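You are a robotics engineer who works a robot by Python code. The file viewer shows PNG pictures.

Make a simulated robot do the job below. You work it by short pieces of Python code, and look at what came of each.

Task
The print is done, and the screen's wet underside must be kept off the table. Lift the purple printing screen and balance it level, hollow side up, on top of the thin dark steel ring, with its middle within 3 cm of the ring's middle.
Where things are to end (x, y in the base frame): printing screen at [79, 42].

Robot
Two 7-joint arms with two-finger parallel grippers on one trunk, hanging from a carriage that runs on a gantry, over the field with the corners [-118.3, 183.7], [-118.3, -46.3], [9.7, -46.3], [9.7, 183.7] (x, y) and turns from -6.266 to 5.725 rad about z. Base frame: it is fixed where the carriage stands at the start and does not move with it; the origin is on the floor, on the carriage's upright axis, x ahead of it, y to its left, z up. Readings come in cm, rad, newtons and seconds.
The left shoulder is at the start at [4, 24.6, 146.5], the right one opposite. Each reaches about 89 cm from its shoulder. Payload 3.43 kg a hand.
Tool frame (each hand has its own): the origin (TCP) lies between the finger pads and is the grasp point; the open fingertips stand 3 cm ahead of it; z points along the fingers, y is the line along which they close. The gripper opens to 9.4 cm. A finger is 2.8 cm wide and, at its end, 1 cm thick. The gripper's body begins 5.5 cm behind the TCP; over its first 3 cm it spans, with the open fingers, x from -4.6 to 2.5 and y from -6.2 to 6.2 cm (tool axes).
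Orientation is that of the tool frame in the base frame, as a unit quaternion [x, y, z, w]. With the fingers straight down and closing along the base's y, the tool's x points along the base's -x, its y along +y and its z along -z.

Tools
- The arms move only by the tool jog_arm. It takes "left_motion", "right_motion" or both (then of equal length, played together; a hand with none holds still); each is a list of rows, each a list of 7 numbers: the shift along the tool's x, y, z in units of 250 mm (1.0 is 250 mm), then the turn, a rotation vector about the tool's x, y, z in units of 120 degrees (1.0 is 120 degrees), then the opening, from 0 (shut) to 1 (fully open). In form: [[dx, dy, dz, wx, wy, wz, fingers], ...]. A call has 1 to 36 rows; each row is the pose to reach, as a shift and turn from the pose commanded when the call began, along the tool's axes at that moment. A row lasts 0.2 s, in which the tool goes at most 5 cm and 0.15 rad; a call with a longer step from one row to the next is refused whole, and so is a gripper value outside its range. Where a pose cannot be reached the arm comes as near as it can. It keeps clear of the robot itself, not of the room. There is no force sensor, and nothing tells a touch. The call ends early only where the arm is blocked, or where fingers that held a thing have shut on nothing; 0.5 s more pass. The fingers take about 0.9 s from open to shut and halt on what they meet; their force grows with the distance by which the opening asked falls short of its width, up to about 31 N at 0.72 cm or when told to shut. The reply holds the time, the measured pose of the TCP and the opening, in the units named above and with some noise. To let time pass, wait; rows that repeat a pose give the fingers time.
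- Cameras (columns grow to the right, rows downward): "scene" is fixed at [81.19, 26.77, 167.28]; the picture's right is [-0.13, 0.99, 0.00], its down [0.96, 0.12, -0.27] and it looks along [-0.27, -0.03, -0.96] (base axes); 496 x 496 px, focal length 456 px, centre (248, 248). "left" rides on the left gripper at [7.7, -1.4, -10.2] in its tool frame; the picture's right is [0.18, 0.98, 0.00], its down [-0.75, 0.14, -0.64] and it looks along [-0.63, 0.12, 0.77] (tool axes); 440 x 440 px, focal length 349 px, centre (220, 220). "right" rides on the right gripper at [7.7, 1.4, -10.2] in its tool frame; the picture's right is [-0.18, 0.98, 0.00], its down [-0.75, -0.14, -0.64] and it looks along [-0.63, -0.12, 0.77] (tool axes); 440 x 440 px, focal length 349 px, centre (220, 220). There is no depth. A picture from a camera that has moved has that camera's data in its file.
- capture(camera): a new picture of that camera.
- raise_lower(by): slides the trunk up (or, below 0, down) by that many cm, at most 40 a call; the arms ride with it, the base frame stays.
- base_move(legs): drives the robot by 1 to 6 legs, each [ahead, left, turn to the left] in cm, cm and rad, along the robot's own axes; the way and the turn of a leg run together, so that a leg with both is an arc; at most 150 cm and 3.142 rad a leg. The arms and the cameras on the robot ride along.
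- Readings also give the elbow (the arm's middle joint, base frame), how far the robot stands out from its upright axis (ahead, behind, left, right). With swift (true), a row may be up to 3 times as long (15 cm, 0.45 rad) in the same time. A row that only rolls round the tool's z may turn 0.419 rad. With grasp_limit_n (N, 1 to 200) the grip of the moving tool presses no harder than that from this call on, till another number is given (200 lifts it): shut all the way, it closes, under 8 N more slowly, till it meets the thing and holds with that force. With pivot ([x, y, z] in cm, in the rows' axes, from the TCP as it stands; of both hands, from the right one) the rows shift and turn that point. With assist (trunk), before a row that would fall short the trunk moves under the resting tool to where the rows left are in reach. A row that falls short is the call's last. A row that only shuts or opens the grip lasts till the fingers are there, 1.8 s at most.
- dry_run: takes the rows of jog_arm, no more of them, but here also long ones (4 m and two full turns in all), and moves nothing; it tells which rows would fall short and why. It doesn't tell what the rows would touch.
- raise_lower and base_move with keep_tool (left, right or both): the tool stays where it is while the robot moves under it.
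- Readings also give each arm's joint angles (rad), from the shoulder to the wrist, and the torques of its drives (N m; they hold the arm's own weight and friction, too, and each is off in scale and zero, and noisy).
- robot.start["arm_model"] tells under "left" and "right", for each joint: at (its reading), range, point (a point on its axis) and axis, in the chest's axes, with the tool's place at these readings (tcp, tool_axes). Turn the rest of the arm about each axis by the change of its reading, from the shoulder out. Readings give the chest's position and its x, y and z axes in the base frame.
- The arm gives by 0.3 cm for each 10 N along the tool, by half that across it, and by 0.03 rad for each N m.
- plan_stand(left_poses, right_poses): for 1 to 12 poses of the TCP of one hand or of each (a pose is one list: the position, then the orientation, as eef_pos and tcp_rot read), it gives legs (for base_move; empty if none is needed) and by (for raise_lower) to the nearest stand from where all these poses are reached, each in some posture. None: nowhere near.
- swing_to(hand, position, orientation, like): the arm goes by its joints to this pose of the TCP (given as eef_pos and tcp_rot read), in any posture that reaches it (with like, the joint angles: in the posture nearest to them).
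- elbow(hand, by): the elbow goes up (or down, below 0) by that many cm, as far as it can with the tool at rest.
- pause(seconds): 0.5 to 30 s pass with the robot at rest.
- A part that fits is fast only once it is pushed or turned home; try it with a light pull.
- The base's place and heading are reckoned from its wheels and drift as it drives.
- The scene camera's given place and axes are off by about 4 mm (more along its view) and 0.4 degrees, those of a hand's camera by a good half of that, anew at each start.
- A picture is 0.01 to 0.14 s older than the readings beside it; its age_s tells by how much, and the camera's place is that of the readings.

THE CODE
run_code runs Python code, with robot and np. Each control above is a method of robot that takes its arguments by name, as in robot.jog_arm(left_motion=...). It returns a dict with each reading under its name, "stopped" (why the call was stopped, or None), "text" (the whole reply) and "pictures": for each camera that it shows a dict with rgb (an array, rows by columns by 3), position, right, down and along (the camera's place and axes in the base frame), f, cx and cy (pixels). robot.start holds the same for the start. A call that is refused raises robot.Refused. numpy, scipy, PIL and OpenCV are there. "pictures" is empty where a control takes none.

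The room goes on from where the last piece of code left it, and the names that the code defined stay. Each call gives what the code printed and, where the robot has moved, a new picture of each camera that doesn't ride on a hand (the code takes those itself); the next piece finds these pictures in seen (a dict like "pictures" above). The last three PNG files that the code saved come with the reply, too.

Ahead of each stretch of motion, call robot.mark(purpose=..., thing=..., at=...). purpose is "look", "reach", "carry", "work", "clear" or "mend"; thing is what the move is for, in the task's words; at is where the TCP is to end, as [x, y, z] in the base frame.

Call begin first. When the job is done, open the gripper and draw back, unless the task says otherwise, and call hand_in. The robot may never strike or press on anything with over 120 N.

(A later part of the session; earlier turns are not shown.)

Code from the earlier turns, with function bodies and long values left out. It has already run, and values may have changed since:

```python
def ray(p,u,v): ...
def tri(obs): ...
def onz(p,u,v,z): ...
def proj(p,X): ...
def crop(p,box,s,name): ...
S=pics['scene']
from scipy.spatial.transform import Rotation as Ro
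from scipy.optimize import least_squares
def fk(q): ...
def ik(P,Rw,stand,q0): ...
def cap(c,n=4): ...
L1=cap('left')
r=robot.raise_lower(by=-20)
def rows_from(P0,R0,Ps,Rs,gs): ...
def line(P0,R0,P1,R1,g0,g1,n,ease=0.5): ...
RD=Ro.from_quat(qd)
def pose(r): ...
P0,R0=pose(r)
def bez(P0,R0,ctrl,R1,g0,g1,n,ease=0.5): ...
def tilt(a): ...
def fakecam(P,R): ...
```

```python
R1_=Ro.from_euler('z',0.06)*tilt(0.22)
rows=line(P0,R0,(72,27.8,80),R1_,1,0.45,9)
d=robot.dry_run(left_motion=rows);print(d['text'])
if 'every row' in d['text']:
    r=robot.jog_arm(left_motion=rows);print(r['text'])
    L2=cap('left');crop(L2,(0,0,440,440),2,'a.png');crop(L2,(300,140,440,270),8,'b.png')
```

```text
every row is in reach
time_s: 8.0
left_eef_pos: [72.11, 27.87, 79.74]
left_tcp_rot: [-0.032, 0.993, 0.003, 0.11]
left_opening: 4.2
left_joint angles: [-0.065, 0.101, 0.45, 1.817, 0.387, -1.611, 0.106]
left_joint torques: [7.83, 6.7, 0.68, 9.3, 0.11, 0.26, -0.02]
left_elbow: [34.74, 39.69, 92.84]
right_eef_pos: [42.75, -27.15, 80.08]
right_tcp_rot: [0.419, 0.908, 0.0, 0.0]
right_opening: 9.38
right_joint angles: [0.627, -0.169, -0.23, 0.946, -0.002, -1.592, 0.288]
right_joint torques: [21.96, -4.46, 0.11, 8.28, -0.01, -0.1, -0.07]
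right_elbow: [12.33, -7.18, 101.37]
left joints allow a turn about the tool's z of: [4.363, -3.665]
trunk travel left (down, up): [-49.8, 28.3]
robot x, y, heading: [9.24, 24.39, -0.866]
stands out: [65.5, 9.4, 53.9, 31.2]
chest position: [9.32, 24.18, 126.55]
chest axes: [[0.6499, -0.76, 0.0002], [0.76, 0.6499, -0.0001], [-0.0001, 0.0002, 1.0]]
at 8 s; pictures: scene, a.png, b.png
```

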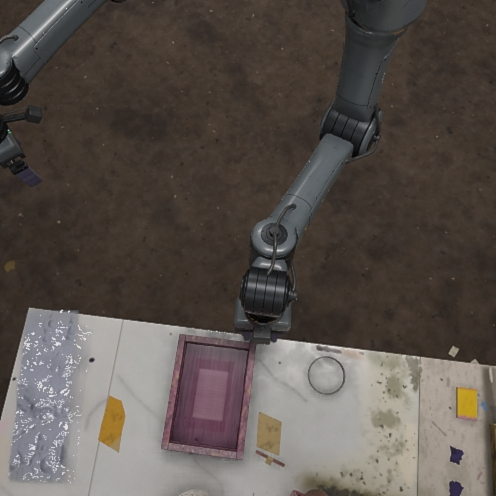

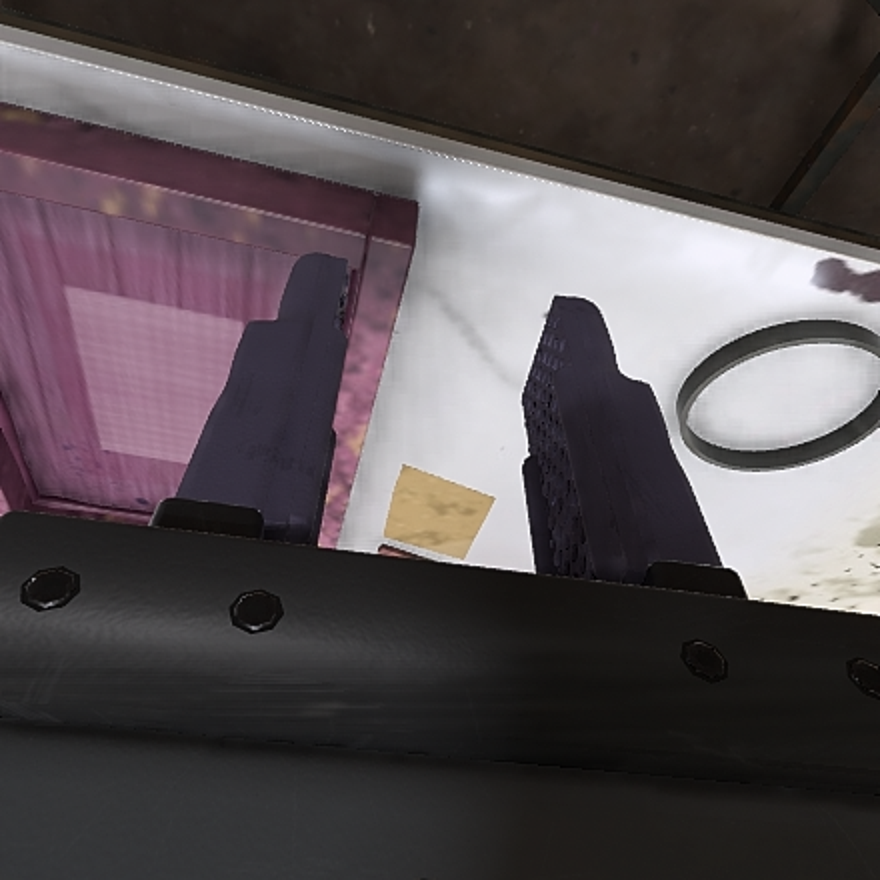

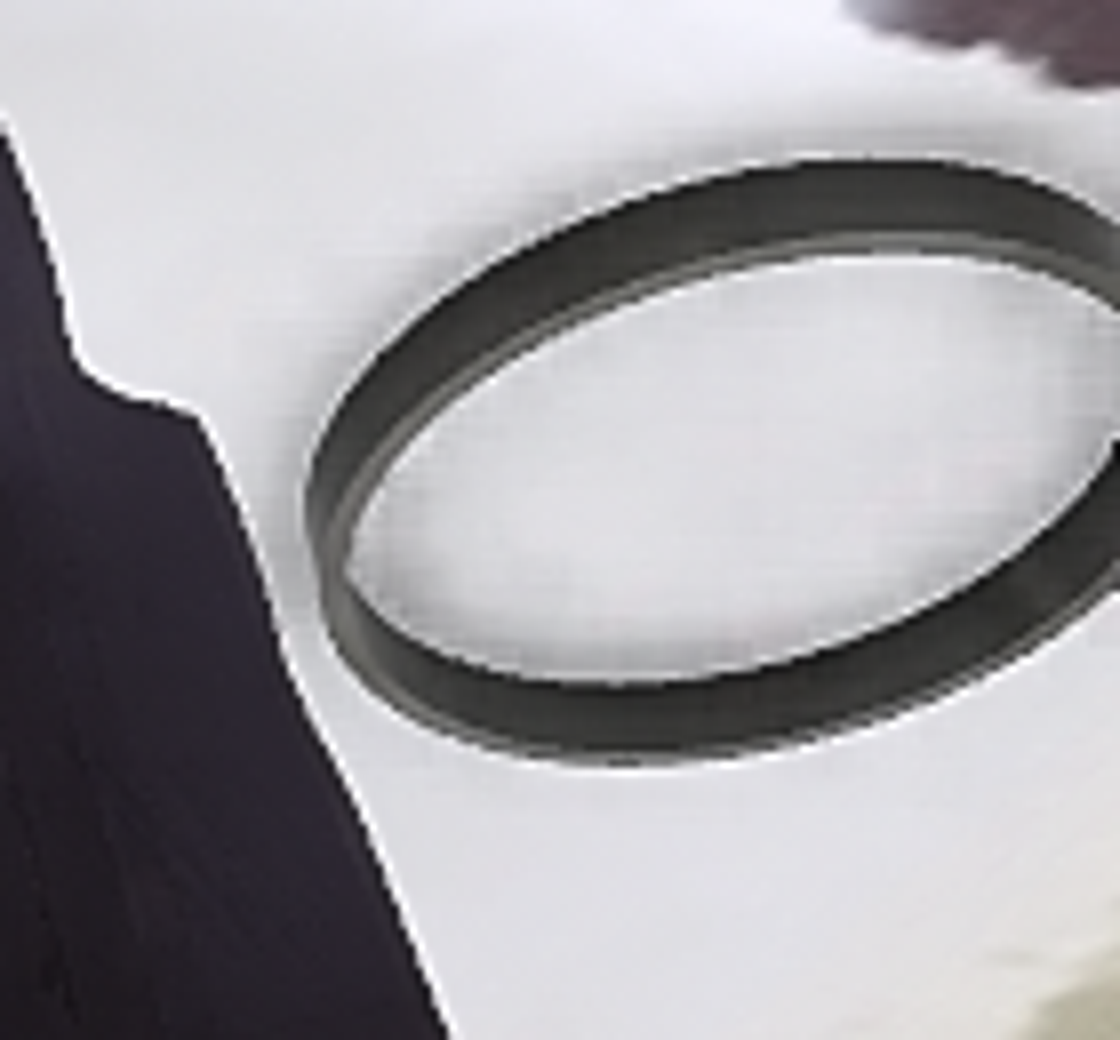

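```python
def s5(u,v): return (S,140+u/5,310+v/5)
print('b top',tri([s5(580,167),(L2,207,123.5)]))
print('tape1',tri([s5(598,509),(L2,201.5,232)]),tri([(L1,412.5,225),(L2,201.5,232)]))
print('tape2',tri([s5(709,559),(L2,247.5,249)]))
print('win1',tri([s5(298,293),(L2,32,143)]))
print('win2',tri([s5(264,536),(L2,51,224.5)]))
bo=[(306,510),(340,400),(400,335),(500,262),(600,211),(700,178),(800,160),(900,157),(1000,172),(1100,217)]
to=[(330,625),(380,695),(450,738),(550,763),(640,769),(750,758),(850,735),(950,697),(1050,645),(1110,595)]
ti=[(360,540),(400,470),(500,380),(600,322),(700,282),(800,260),(900,253),(1000,262),(1100,302)]
bi=[(400,625),(450,655),(550,680),(640,683),(750,671),(850,642),(950,597),(1050,520)]
def cpts(l,z): return np.array([onz(L2,300+u/8,140+v/8,z)[:2] for u,v in l])
for zt in [69.3,69.7,70.1]:
    def f(x):
        c=x[:2];return np.r_[np.linalg.norm(cpts(bo,zt)-c,axis=1)-x[2],np.linalg.norm(cpts(to,zt+x[4])-c,axis=1)-x[2],np.linalg.norm(cpts(bi,zt)-c,axis=1)-x[3],np.linalg.norm(cpts(ti,zt+x[4])-c,axis=1)-x[3]]
    s=least_squares(f,[79,42,3.8,3.6,.8]);print(zt,s.x.round(2),np.abs(s.fun).max().round(2))
crop(L2,(0,0,260,290),4,'a.png')
crop(L1,(240,140,440,310),5,'b.png')
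```

```text
b top (array([74.62, 27.51, 71.82]), [0.09, 0.09])
tape1 (array([87.84, 29.82, 69.84]), [0.16, 0.16]) (array([87.12, 29.46, 70.47]), [0.11, 0.11])
tape2 (array([89.16, 34.52, 69.93]), [0.09, 0.09])
win1 (array([80.94, 16.51, 69.9 ]), [0.17, 0.17])
win2 (array([90.45, 16.6 , 70.04]), [0.19, 0.19])
69.3 [79.5  43.29  4.    3.73  0.94] 0.08
69.7 [79.14 42.92  3.92  3.65  0.92] 0.07
70.1 [78.77 42.55  3.83  3.57  0.9 ] 0.07
at 8 s; pictures: a.png, b.png
```

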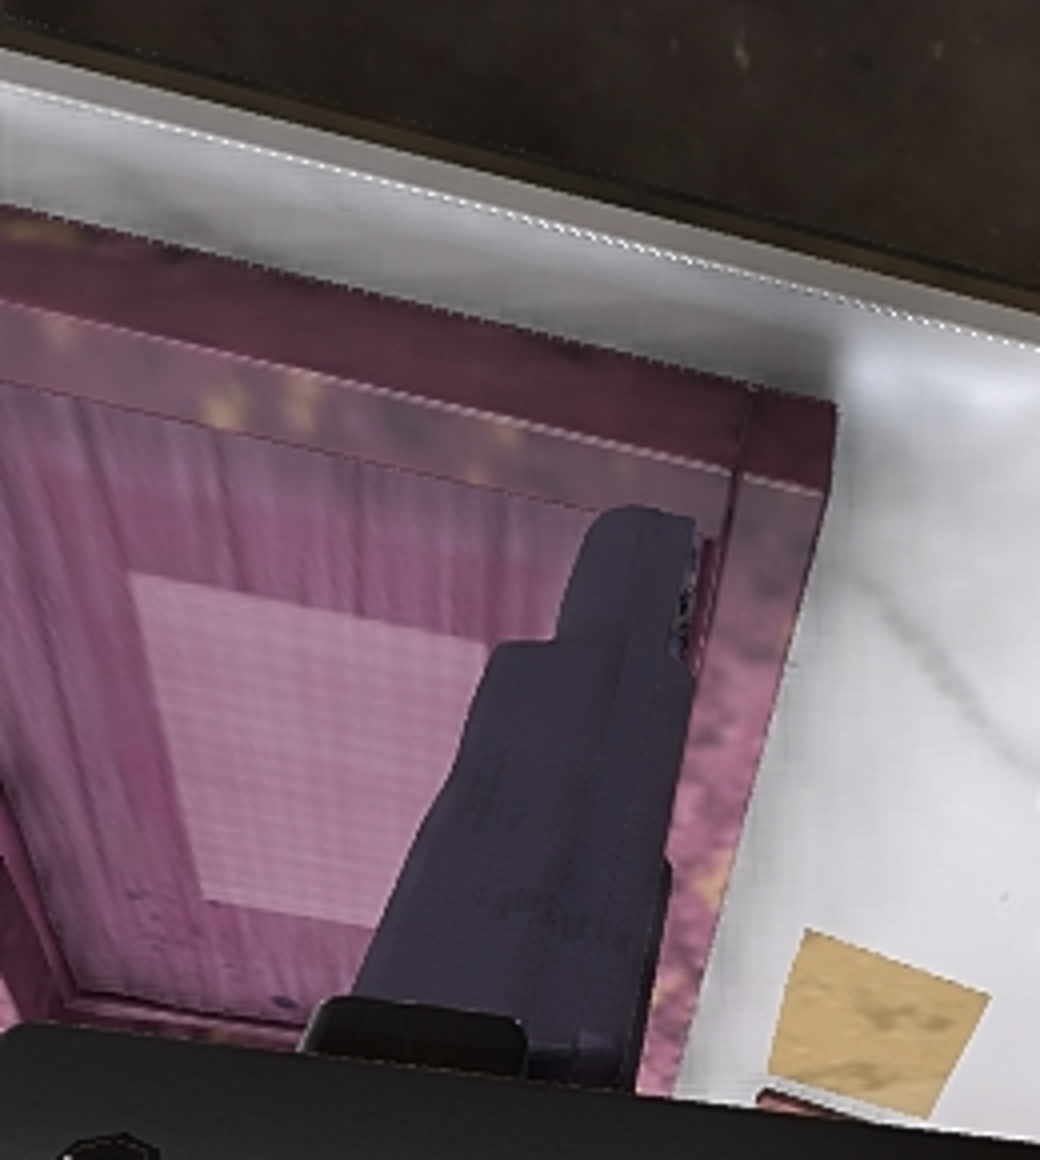

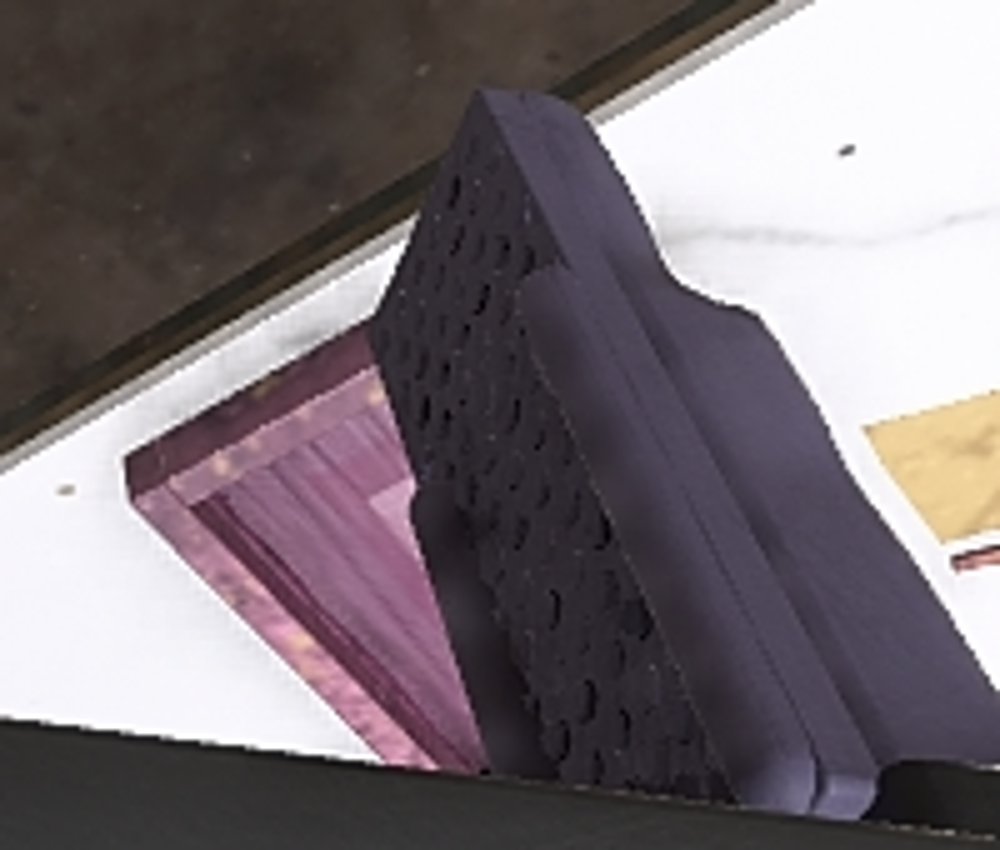

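```python
print([onz(L2,u/4,v/4,71.82).round(2) for u,v in [(826,495),(760,770),(676,1092),(738,472),(700,690),(0,300)]])
P0=np.array([72.07,27.84,79.8]);R0=R1_
rows,Ps=bez(P0,R0,[(82,27,79.8),(85.65,26.9,77.0)],RD,.45,.45,6)
d=robot.dry_run(left_motion=rows);print(d['text'])
if 'every row' in d['text']:
    r=robot.jog_arm(left_motion=rows);print(r['text'])
    L3=cap('left');crop(L3,(0,0,440,320),3,'a.png')
```

```text
[array([74.65, 27.4 , 71.82]), array([80.66, 27.51, 71.82]), array([92.74, 27.58, 71.82]), array([74.61, 26.13, 71.82]), array([79.01, 26.22, 71.82]), array([74.56, 16.52, 71.82])]
every row is in reach
time_s: 9.6
left_eef_pos: [85.45, 26.89, 77.15]
left_tcp_rot: [-0.001, 1.0, -0.001, -0.001]
left_opening: 4.2
left_joint angles: [0.438, 0.309, 0.578, 1.049, 0.236, -1.58, -0.019]
left_joint torques: [15.28, 10.24, -0.67, 9.23, 0.06, -0.05, 0.02]
left_elbow: [50.19, 32.89, 98.54]
right_eef_pos: [42.67, -27.15, 79.94]
right_tcp_rot: [0.419, 0.908, 0.0, 0.0]
right_opening: 9.38
right_joint angles: [0.627, -0.169, -0.23, 0.946, -0.002, -1.592, 0.288]
right_joint torques: [21.4, -4.5, 0.17, 8.78, -0.06, -0.14, -0.11]
right_elbow: [12.56, -7.61, 101.26]
left joints allow a turn about the tool's z of: [4.712, -5.236]
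trunk travel left (down, up): [-49.8, 28.3]
robot x, y, heading: [9.24, 24.39, -0.866]
stands out: [65.5, 9.4, 65.1, 31.2]
chest position: [9.3, 24.2, 126.55]
chest axes: [[0.6499, -0.76, -0.0001], [0.76, 0.6499, -0.0001], [0.0002, 0.0, 1.0]]
at 10 s; pictures: scene, a.png
```

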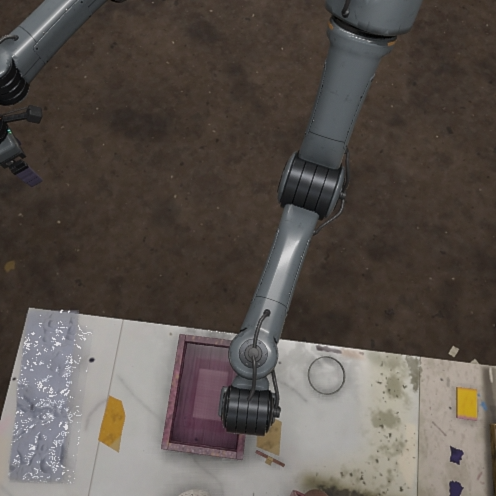

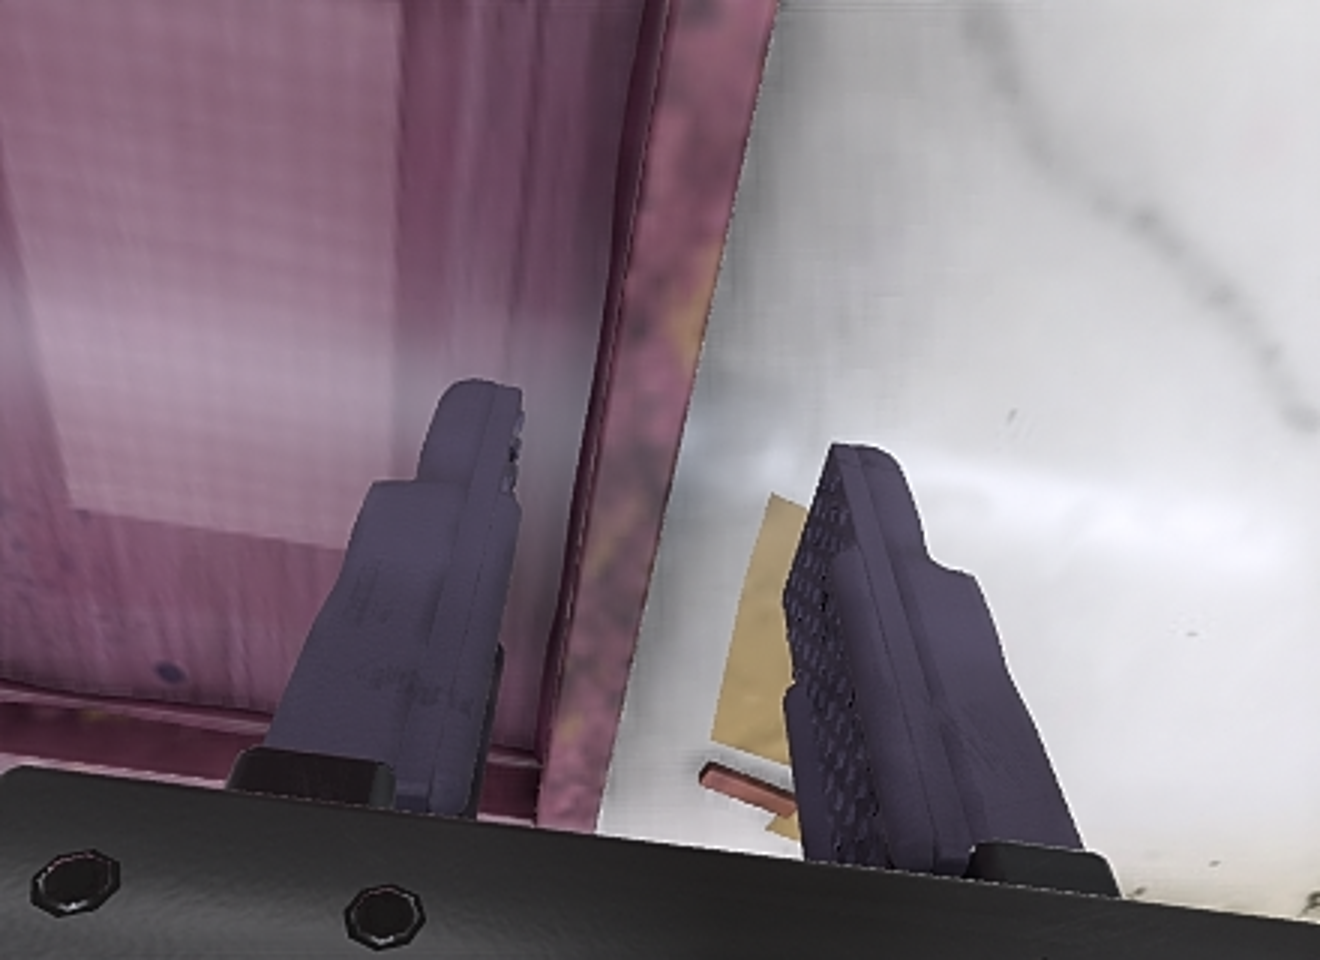

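```python
def l3(u,v): return (L3,u/3,v/3)
def l2(u,v): return (L2,u/4,v/4)
print('tape1',tri([l2(806,928),l3(772,492)]),tri([s5(598,509),l3(772,492)]))
print('tape4',tri([l2(768,1072),l3(710,741)]))
print('win2',tri([l2(204,899),l3(72,506)]),tri([s5(264,536),l3(72,506)]))
print('dot',tri([l2(284,1002),l3(170,673)]),tri([s5(281,647),l3(170,673)]))
for z in [71.6,71.85,72.1]:
    print(z,[onz(L3,u/3,v/3,z).round(2)[:2] for u,v in [(779,0),(690,400),(597,830),(672,0),(609,400),(537,820),(100,762),(0,752)]])
print('lip',[onz(L3,u/3,v/3,69.95).round(2)[:2] for u,v in [(645,0),(593,400),(535,748),(100,693)]])
print('cam',L3['position'],fakecam((85.65,26.9,77),RD)['position'],L2['position'],fakecam((72.07,27.84,79.8),R1_)['position'])
c=fakecam((0,0,0),RD)
print('tips',[(proj(c,X)*3).round() for X in [(-1.4,2.1,-3),(1.4,2.1,-3),(-1.4,-2.1,-3),(-1.1,2.1,-3),(1.1,2.1,-3)]])
crop(L3,(0,200,220,290),6,'a.png')
```

```text
tape1 (array([87.49, 29.62, 70.1 ]), [0.01, 0.01]) (array([87.89, 29.9 , 69.33]), [0.1, 0.1])
tape4 (array([94.19, 29.93, 70.05]), [0.02, 0.02])
win2 (array([90.29, 16.51, 70.14]), [0.04, 0.04]) (array([90.41, 16.65, 70.06]), [0.16, 0.16])
dot (array([94.33, 17.87, 70.12]), [0.05, 0.05]) (array([94.47, 17.99, 70.  ]), [0.12, 0.12])
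71.6 [array([79.59, 27.54]), array([85.23, 27.54]), array([95.95, 27.62]), array([79.85, 26.18]), array([85.48, 26.25]), array([95.86, 26.24]), array([95.77, 16.84]), array([95.86, 14.8 ])]
71.85 [array([79.56, 27.51]), array([85.11, 27.51]), array([95.66, 27.58]), array([79.81, 26.18]), array([85.36, 26.24]), array([95.58, 26.23]), array([95.49, 16.98]), array([95.57, 14.98])]
72.1 [array([79.53, 27.48]), array([85.  , 27.48]), array([95.37, 27.55]), array([79.78, 26.17]), array([85.23, 26.23]), array([95.29, 26.22]), array([95.2 , 17.12]), array([95.28, 15.15])]
lip [array([80.13, 25.86]), array([86.34, 26.03]), array([95.27, 25.97]), array([95.37, 16.25])]
cam [77.79 25.67 87.35] [77.95 25.5  87.2 ] [62.33 25.8  88.19] [62.43112447 25.85844868 88.07378589]
tips [array([825., 427.]), array([774., 588.]), array([522., 375.]), array([819., 446.]), array([779., 573.])]
at 10 s; pictures: a.png
```

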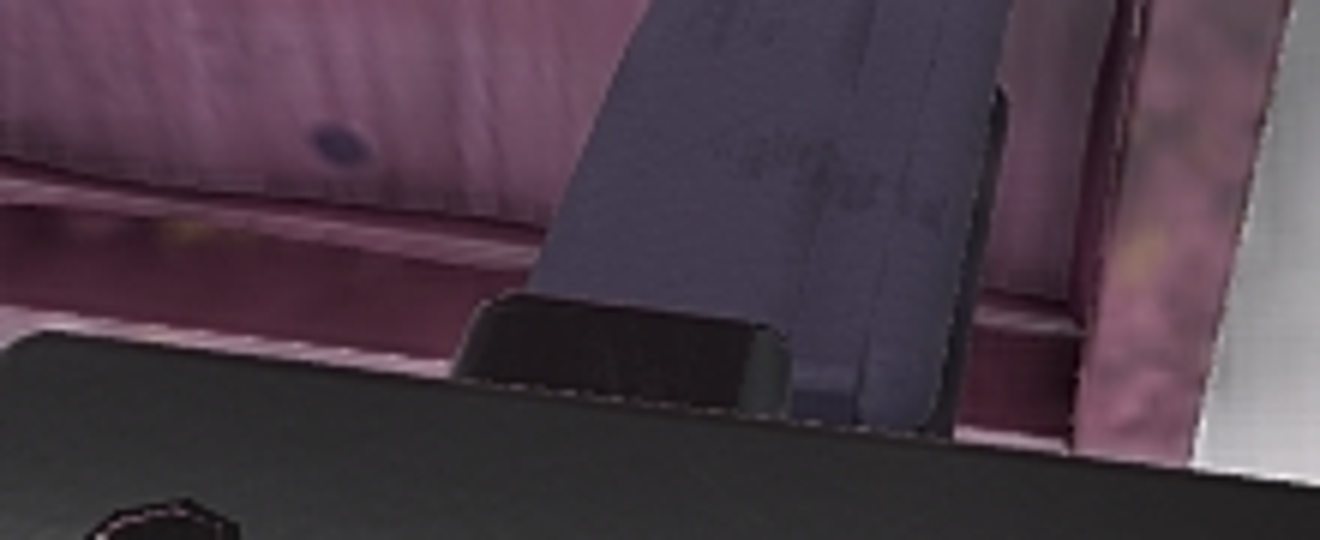

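```python
P0=np.array([85.5,26.97,77.13]);R0=RD
G=np.array([85.65,26.87,73.35])
robot.mark(purpose="reach",thing="purple printing screen",at=G.tolist())
rows=line(P0,R0,G,RD,.45,.33,4,ease=1)
rows.append(rows[-1][:6]+[0.0])
r=robot.jog_arm(left_motion=rows);print(r['text']);rg=r
L4=cap('left',8);crop(L4,(0,0,440,320),3,'a.png');print(L4['position'])
```

```text
time_s: 11.4
left_eef_pos: [85.67, 26.75, 73.24]
left_tcp_rot: [-0.001, 1.0, -0.002, -0.001]
left_opening: 1.56
left_joint angles: [0.473, 0.316, 0.599, 0.894, 0.215, -1.45, -0.016]
left_joint torques: [15.61, 10.39, -0.7, 8.41, 0.06, -0.1, -0.02]
left_elbow: [50.77, 32.36, 99.6]
right_eef_pos: [42.71, -27.16, 79.96]
right_tcp_rot: [0.419, 0.908, 0.0, 0.0]
right_opening: 9.38
right_joint angles: [0.627, -0.169, -0.23, 0.946, -0.002, -1.592, 0.288]
right_joint torques: [21.28, -3.7, -0.78, 9.61, 0.08, -0.06, -0.06]
right_elbow: [12.56, -7.61, 101.26]
left joints allow a turn about the tool's z of: [4.538, -5.236]
trunk travel left (down, up): [-49.8, 28.3]
robot x, y, heading: [9.24, 24.39, -0.866]
stands out: [65.5, 9.4, 65.2, 31.2]
chest position: [9.32, 24.19, 126.55]
chest axes: [[0.6498, -0.7601, 0.0001], [0.7601, 0.6498, 0.0], [0.0, 0.0001, 1.0]]
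[78.13 25.48 83.47]
at 11 s; pictures: scene, a.png
```

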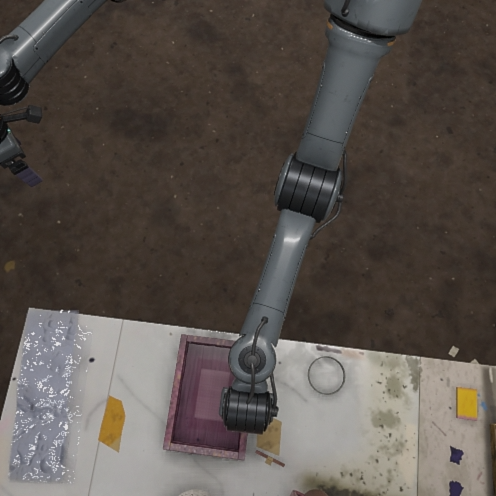

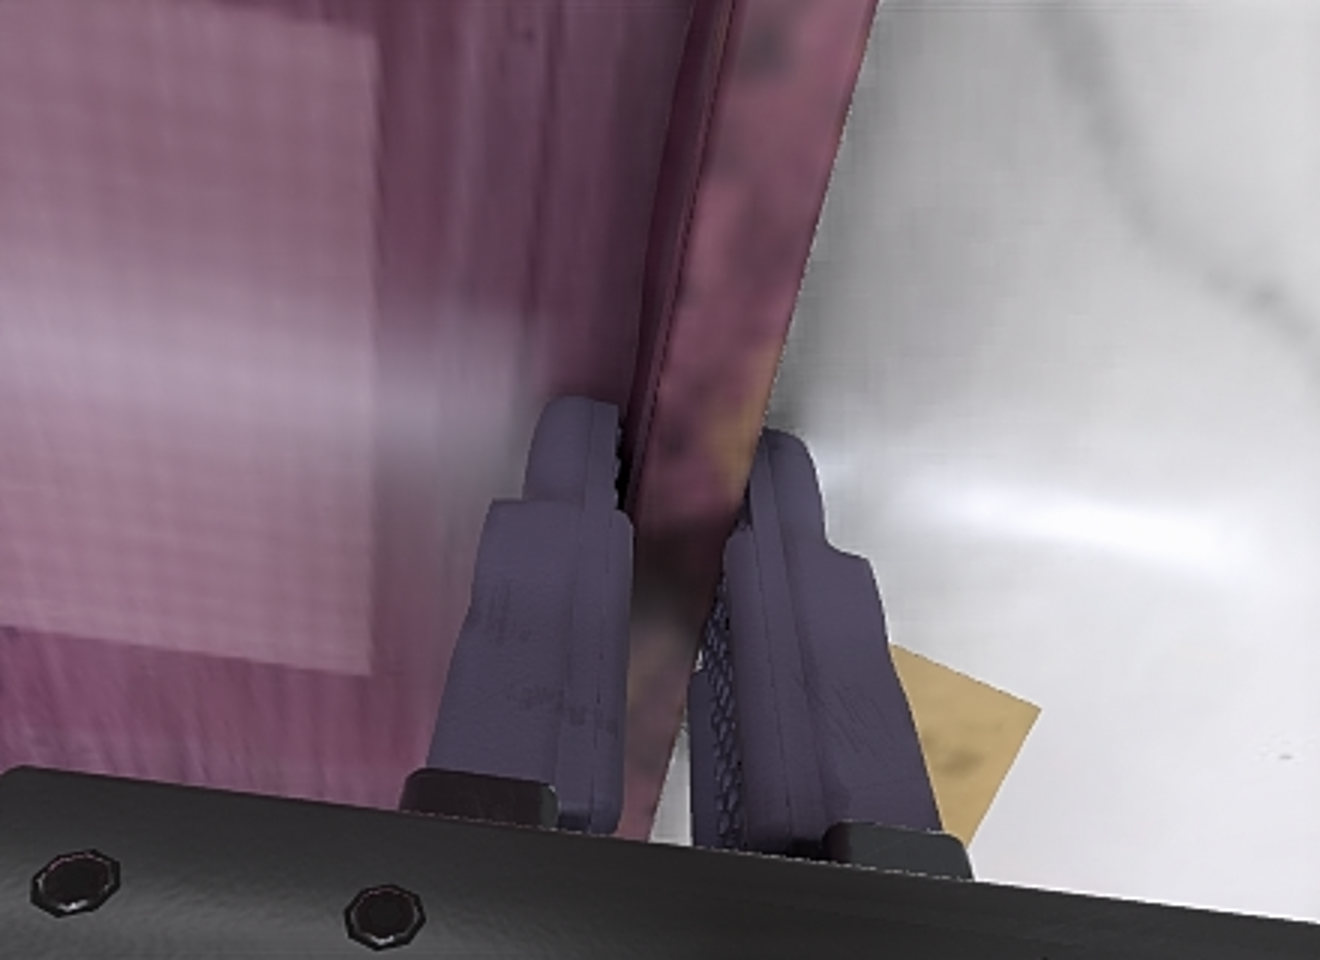

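```python
def onx(p,u,v,x):
    o,d=ray(p,u,v);return o+d*(x-o[0])/d[0]
def ony(p,u,v,y):
    o,d=ray(p,u,v);return o+d*(y-o[1])/d[1]
for v,x in [(322,95.45),(226,95.45),(204,95.15),(187,95.15)]:
    print(v,onx(L3,200/6,200+v/6,x).round(2))
print([onz(L4,u/3,v/3,71.9).round(2) for u,v in [(880,0),(770,410),(648,840),(737,0),(640,500)]])
print([onz(L4,u/3,v/3,70.1).round(2) for u,v in [(378,40),(371,675),(0,625),(692,0),(630,400)]])
crop(L4,(160,100,290,240),8,'a.png')
S4=cap('scene',6);crop(S4,(150,320,300,480),7,'b.png')
```

```text
322 [95.45 16.99 71.86]
226 [95.45 16.45 70.48]
204 [95.15 16.48 70.44]
187 [95.15 16.38 70.18]
[array([79.27, 27.79, 71.9 ]), array([83.54, 27.83, 71.9 ]), array([91.56, 27.8 , 71.9 ]), array([79.53, 26.46, 71.9 ]), array([85.07, 26.51, 71.9 ])]
[array([80.86, 22.77, 70.1 ]), array([90.36, 22.81, 70.1 ]), array([90.41, 16.88, 70.1 ]), array([79.84, 26.13, 70.1 ]), array([84.6 , 26.26, 70.1 ])]
at 11 s; pictures: a.png, b.png
```

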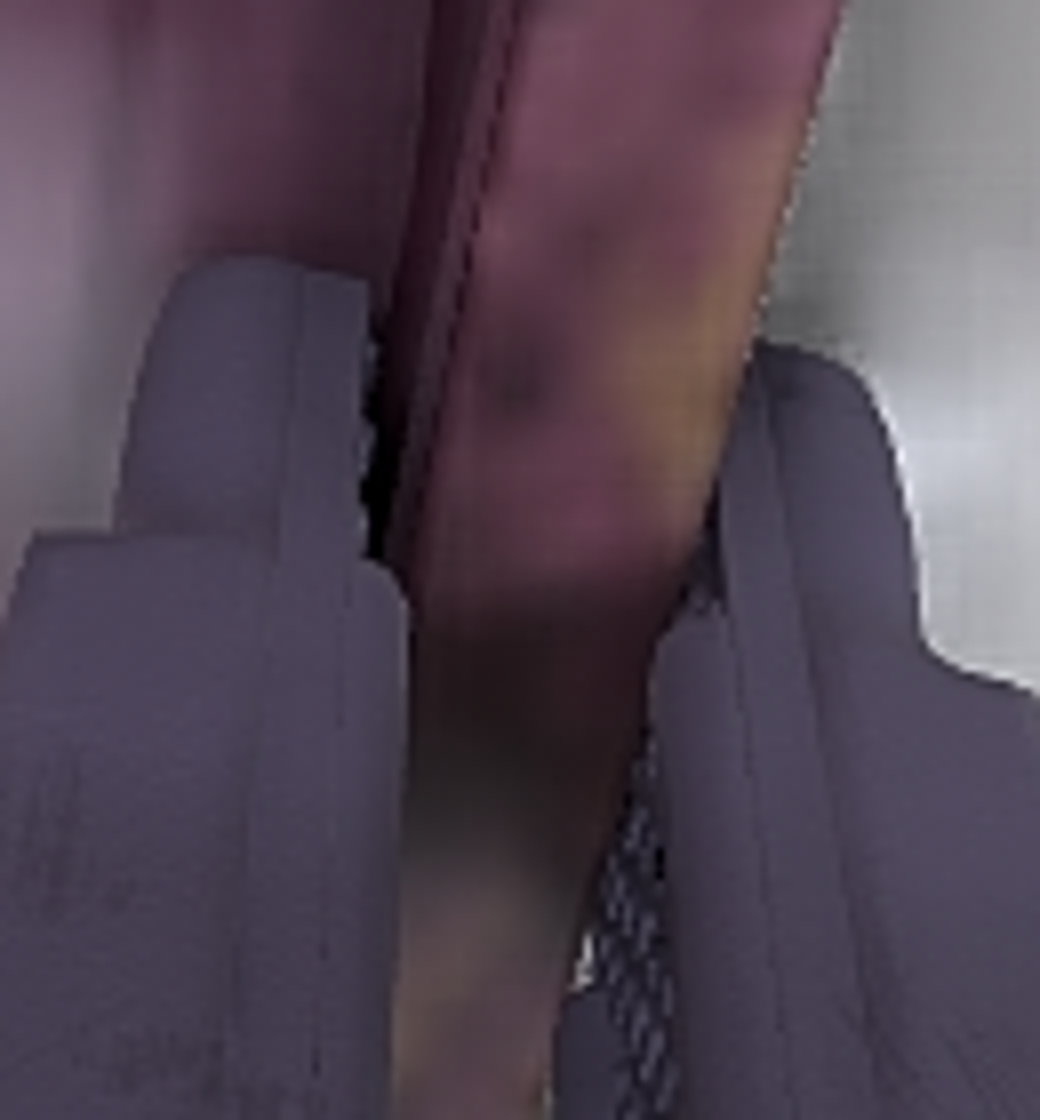

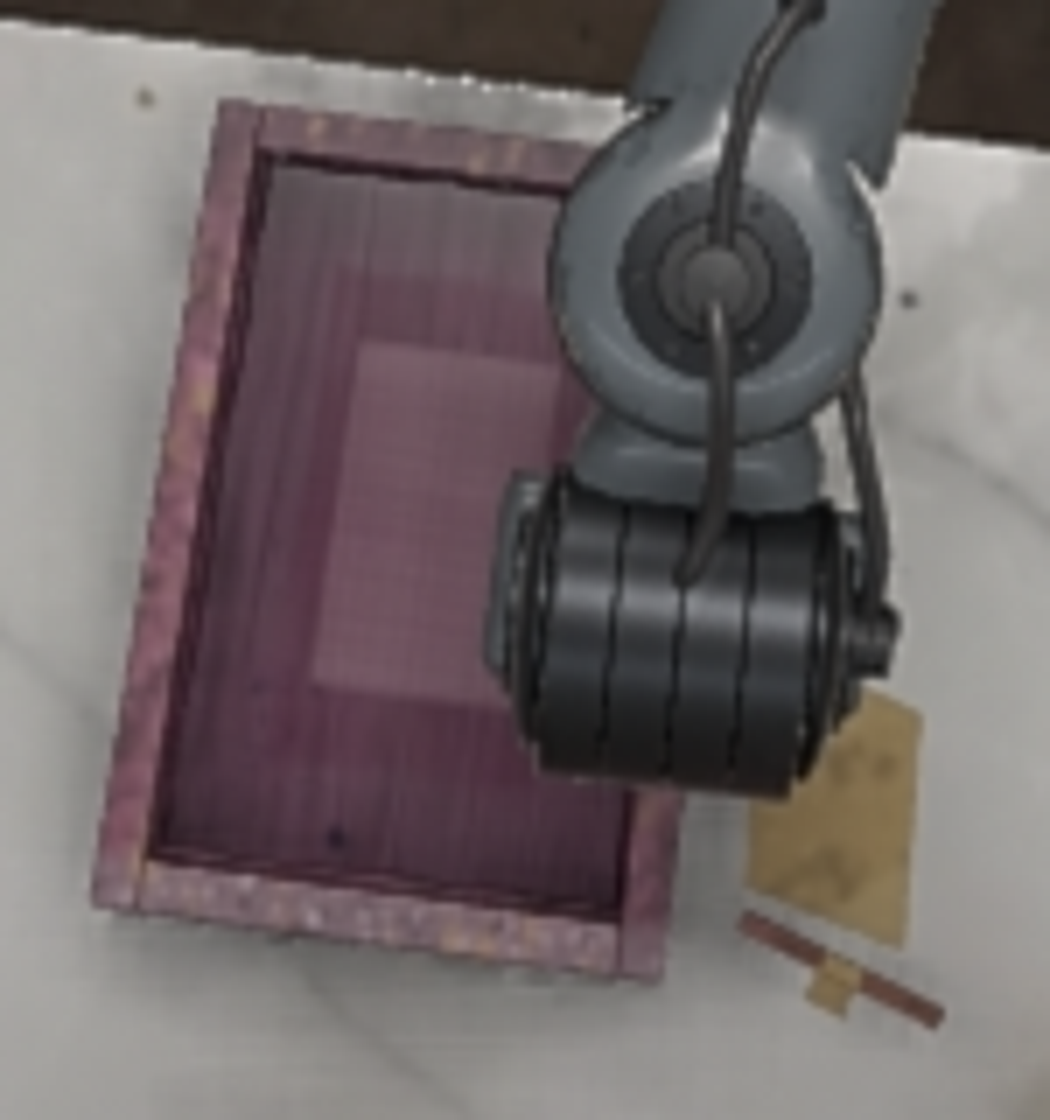

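```python
robot.mark(purpose="carry",thing="purple printing screen",at=[79.0,49.5,74.2])
U=G+[0,0,3.2]
rows=line(G,RD,U,RD,0,0,5,ease=1)
r=robot.jog_arm(left_motion=rows);print(r['text'])
L5=cap('left',8);crop(L5,(0,0,440,320),3,'a.png');print(L5['position'])
S5=cap('scene',6);crop(S5,(150,320,300,480),7,'b.png')
```

```text
time_s: 12.8
left_eef_pos: [85.81, 26.7, 76.56]
left_tcp_rot: [-0.001, 1.0, 0.0, 0.0]
left_opening: 1.55
left_joint angles: [0.449, 0.312, 0.574, 1.016, 0.234, -1.557, -0.014]
left_joint torques: [15.91, 10.85, -0.85, 9.08, -0.01, -0.07, -0.06]
left_elbow: [50.19, 32.82, 99.14]
right_eef_pos: [42.71, -27.15, 79.96]
right_tcp_rot: [0.419, 0.908, 0.0, 0.0]
right_opening: 9.38
right_joint angles: [0.627, -0.169, -0.23, 0.946, -0.002, -1.592, 0.288]
right_joint torques: [21.18, -4.2, -0.56, 8.47, -0.02, -0.02, -0.06]
right_elbow: [12.56, -7.61, 101.26]
left joints allow a turn about the tool's z of: [4.712, -5.236]
trunk travel left (down, up): [-49.8, 28.3]
robot x, y, heading: [9.24, 24.39, -0.866]
stands out: [65.5, 9.4, 65.1, 31.2]
chest position: [9.32, 24.2, 126.55]
chest axes: [[0.6499, -0.76, 0.0], [0.76, 0.6499, 0.0], [0.0, 0.0, 1.0]]
[77.95 25.46 86.78]
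at 13 s; pictures: scene, a.png, b.png
```

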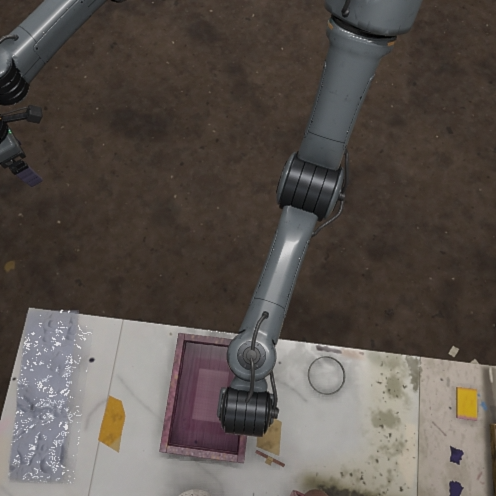

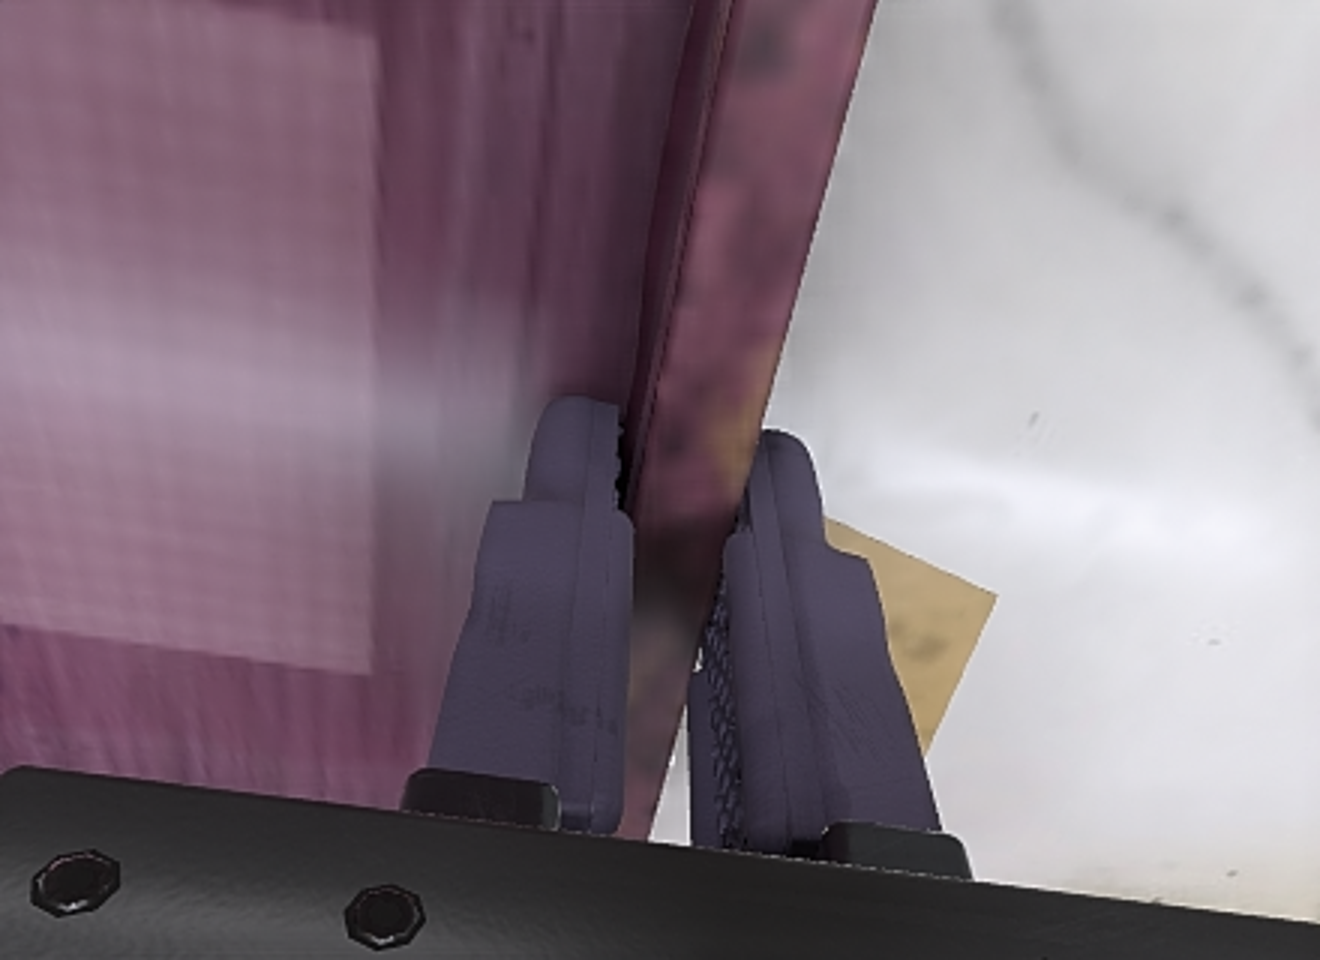

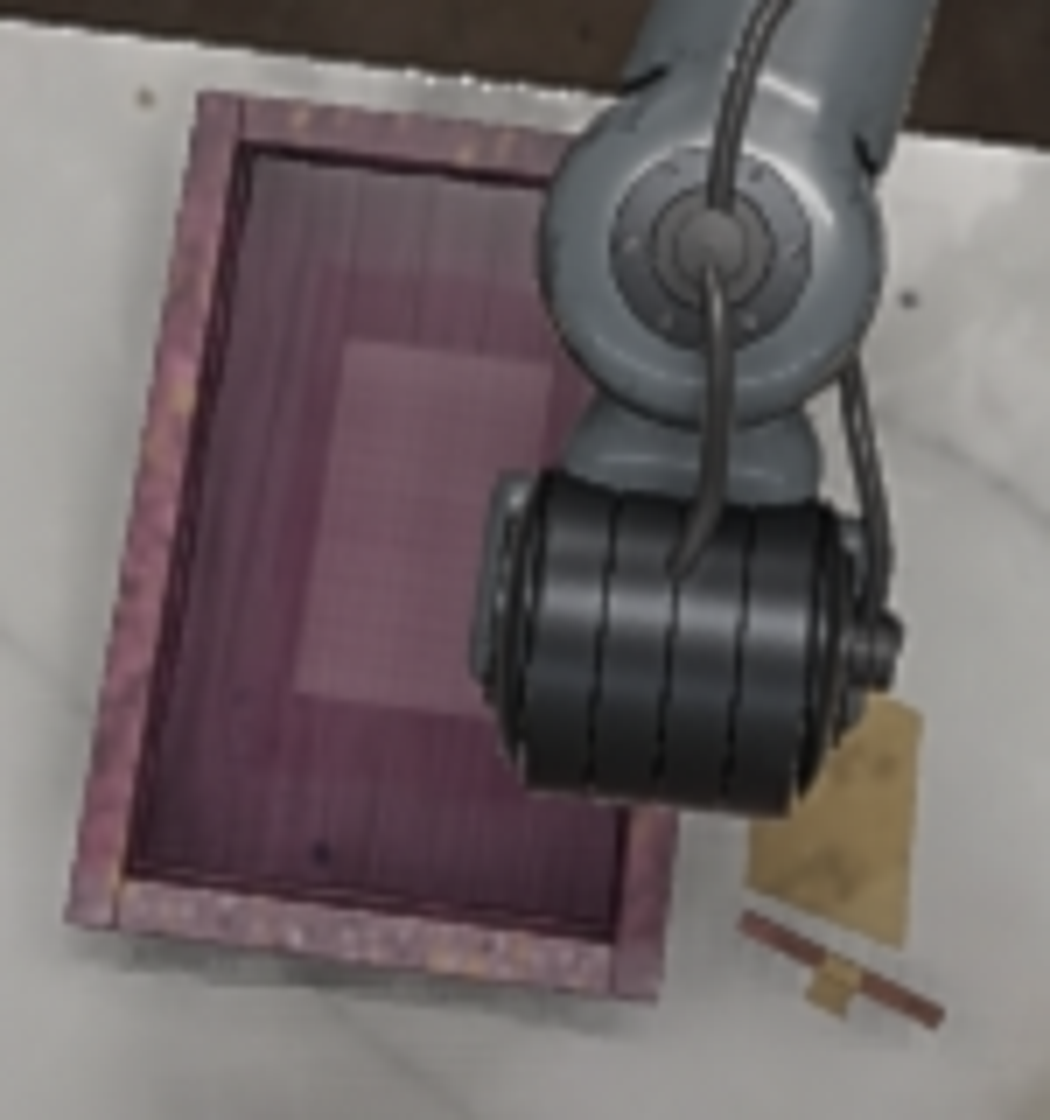

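```python
cs=[onz(S,150+u/7,320+v/7,75.1) for u,v in [(198,90),(657,1001),(64,922)]]
cen=(cs[0]+cs[1])/2;ring=onz(S,296+459/15,345+459/15,70.45)
print(np.round(cs,2),cen,ring)
dxy=ring[:2]-cen[:2]
T=np.r_[U[:2]+dxy,G[2]+0.9];print('target',T)
robot.mark(purpose="carry",thing="purple printing screen",at=T.round(2).tolist())
H=T+[0,0,1.3]
rows,Ps=bez(U,RD,[np.r_[U[:2]+0.9*dxy,U[2]+0.5],H],RD,0,0,12,ease=1)
d=robot.dry_run(left_motion=rows);print(d['text'])
if 'every row' in d['text']:
    r=robot.jog_arm(left_motion=rows);print(r['text'])
    L6=cap('left',8);crop(L6,(0,0,440,320),3,'a.png');print(L6['position'])
    S6=cap('scene',6);crop(S6,(260,295,410,455),7,'b.png')
```

```text
[[74.73 11.93 75.1 ]
 [96.73 27.96 75.1 ]
 [96.79 12.02 75.1 ]] [85.72827876 19.94368221 75.1       ] [79.12221869 42.72689795 70.45      ]
target [79.04393994 49.65321574 74.25      ]
every row is in reach
time_s: 15.6
left_eef_pos: [79.16, 49.67, 75.41]
left_tcp_rot: [-0.001, 1.0, 0.0, -0.001]
left_opening: 1.55
left_joint angles: [0.15, 0.293, 1.072, 1.299, 0.103, -1.625, -0.332]
left_joint torques: [6.88, 14.61, -0.62, 9.3, 0.08, -0.04, -0.01]
left_elbow: [44.16, 40.52, 95.65]
right_eef_pos: [42.7, -27.15, 79.95]
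right_tcp_rot: [0.419, 0.908, 0.0, 0.0]
right_opening: 9.38
right_joint angles: [0.627, -0.169, -0.23, 0.946, -0.002, -1.592, 0.288]
right_joint torques: [21.41, -3.32, -0.52, 7.95, 0.09, -0.13, -0.1]
right_elbow: [12.56, -7.61, 101.26]
left joints allow a turn about the tool's z of: [5.061, -5.76]
trunk travel left (down, up): [-49.8, 28.3]
robot x, y, heading: [9.24, 24.39, -0.866]
stands out: [65.5, 9.4, 74.6, 31.2]
chest position: [9.31, 24.19, 126.55]
chest axes: [[0.6499, -0.76, 0.0], [0.76, 0.6499, -0.0001], [0.0001, 0.0001, 1.0]]
[71.39 48.29 85.57]
at 16 s; pictures: scene, a.png, b.png
```

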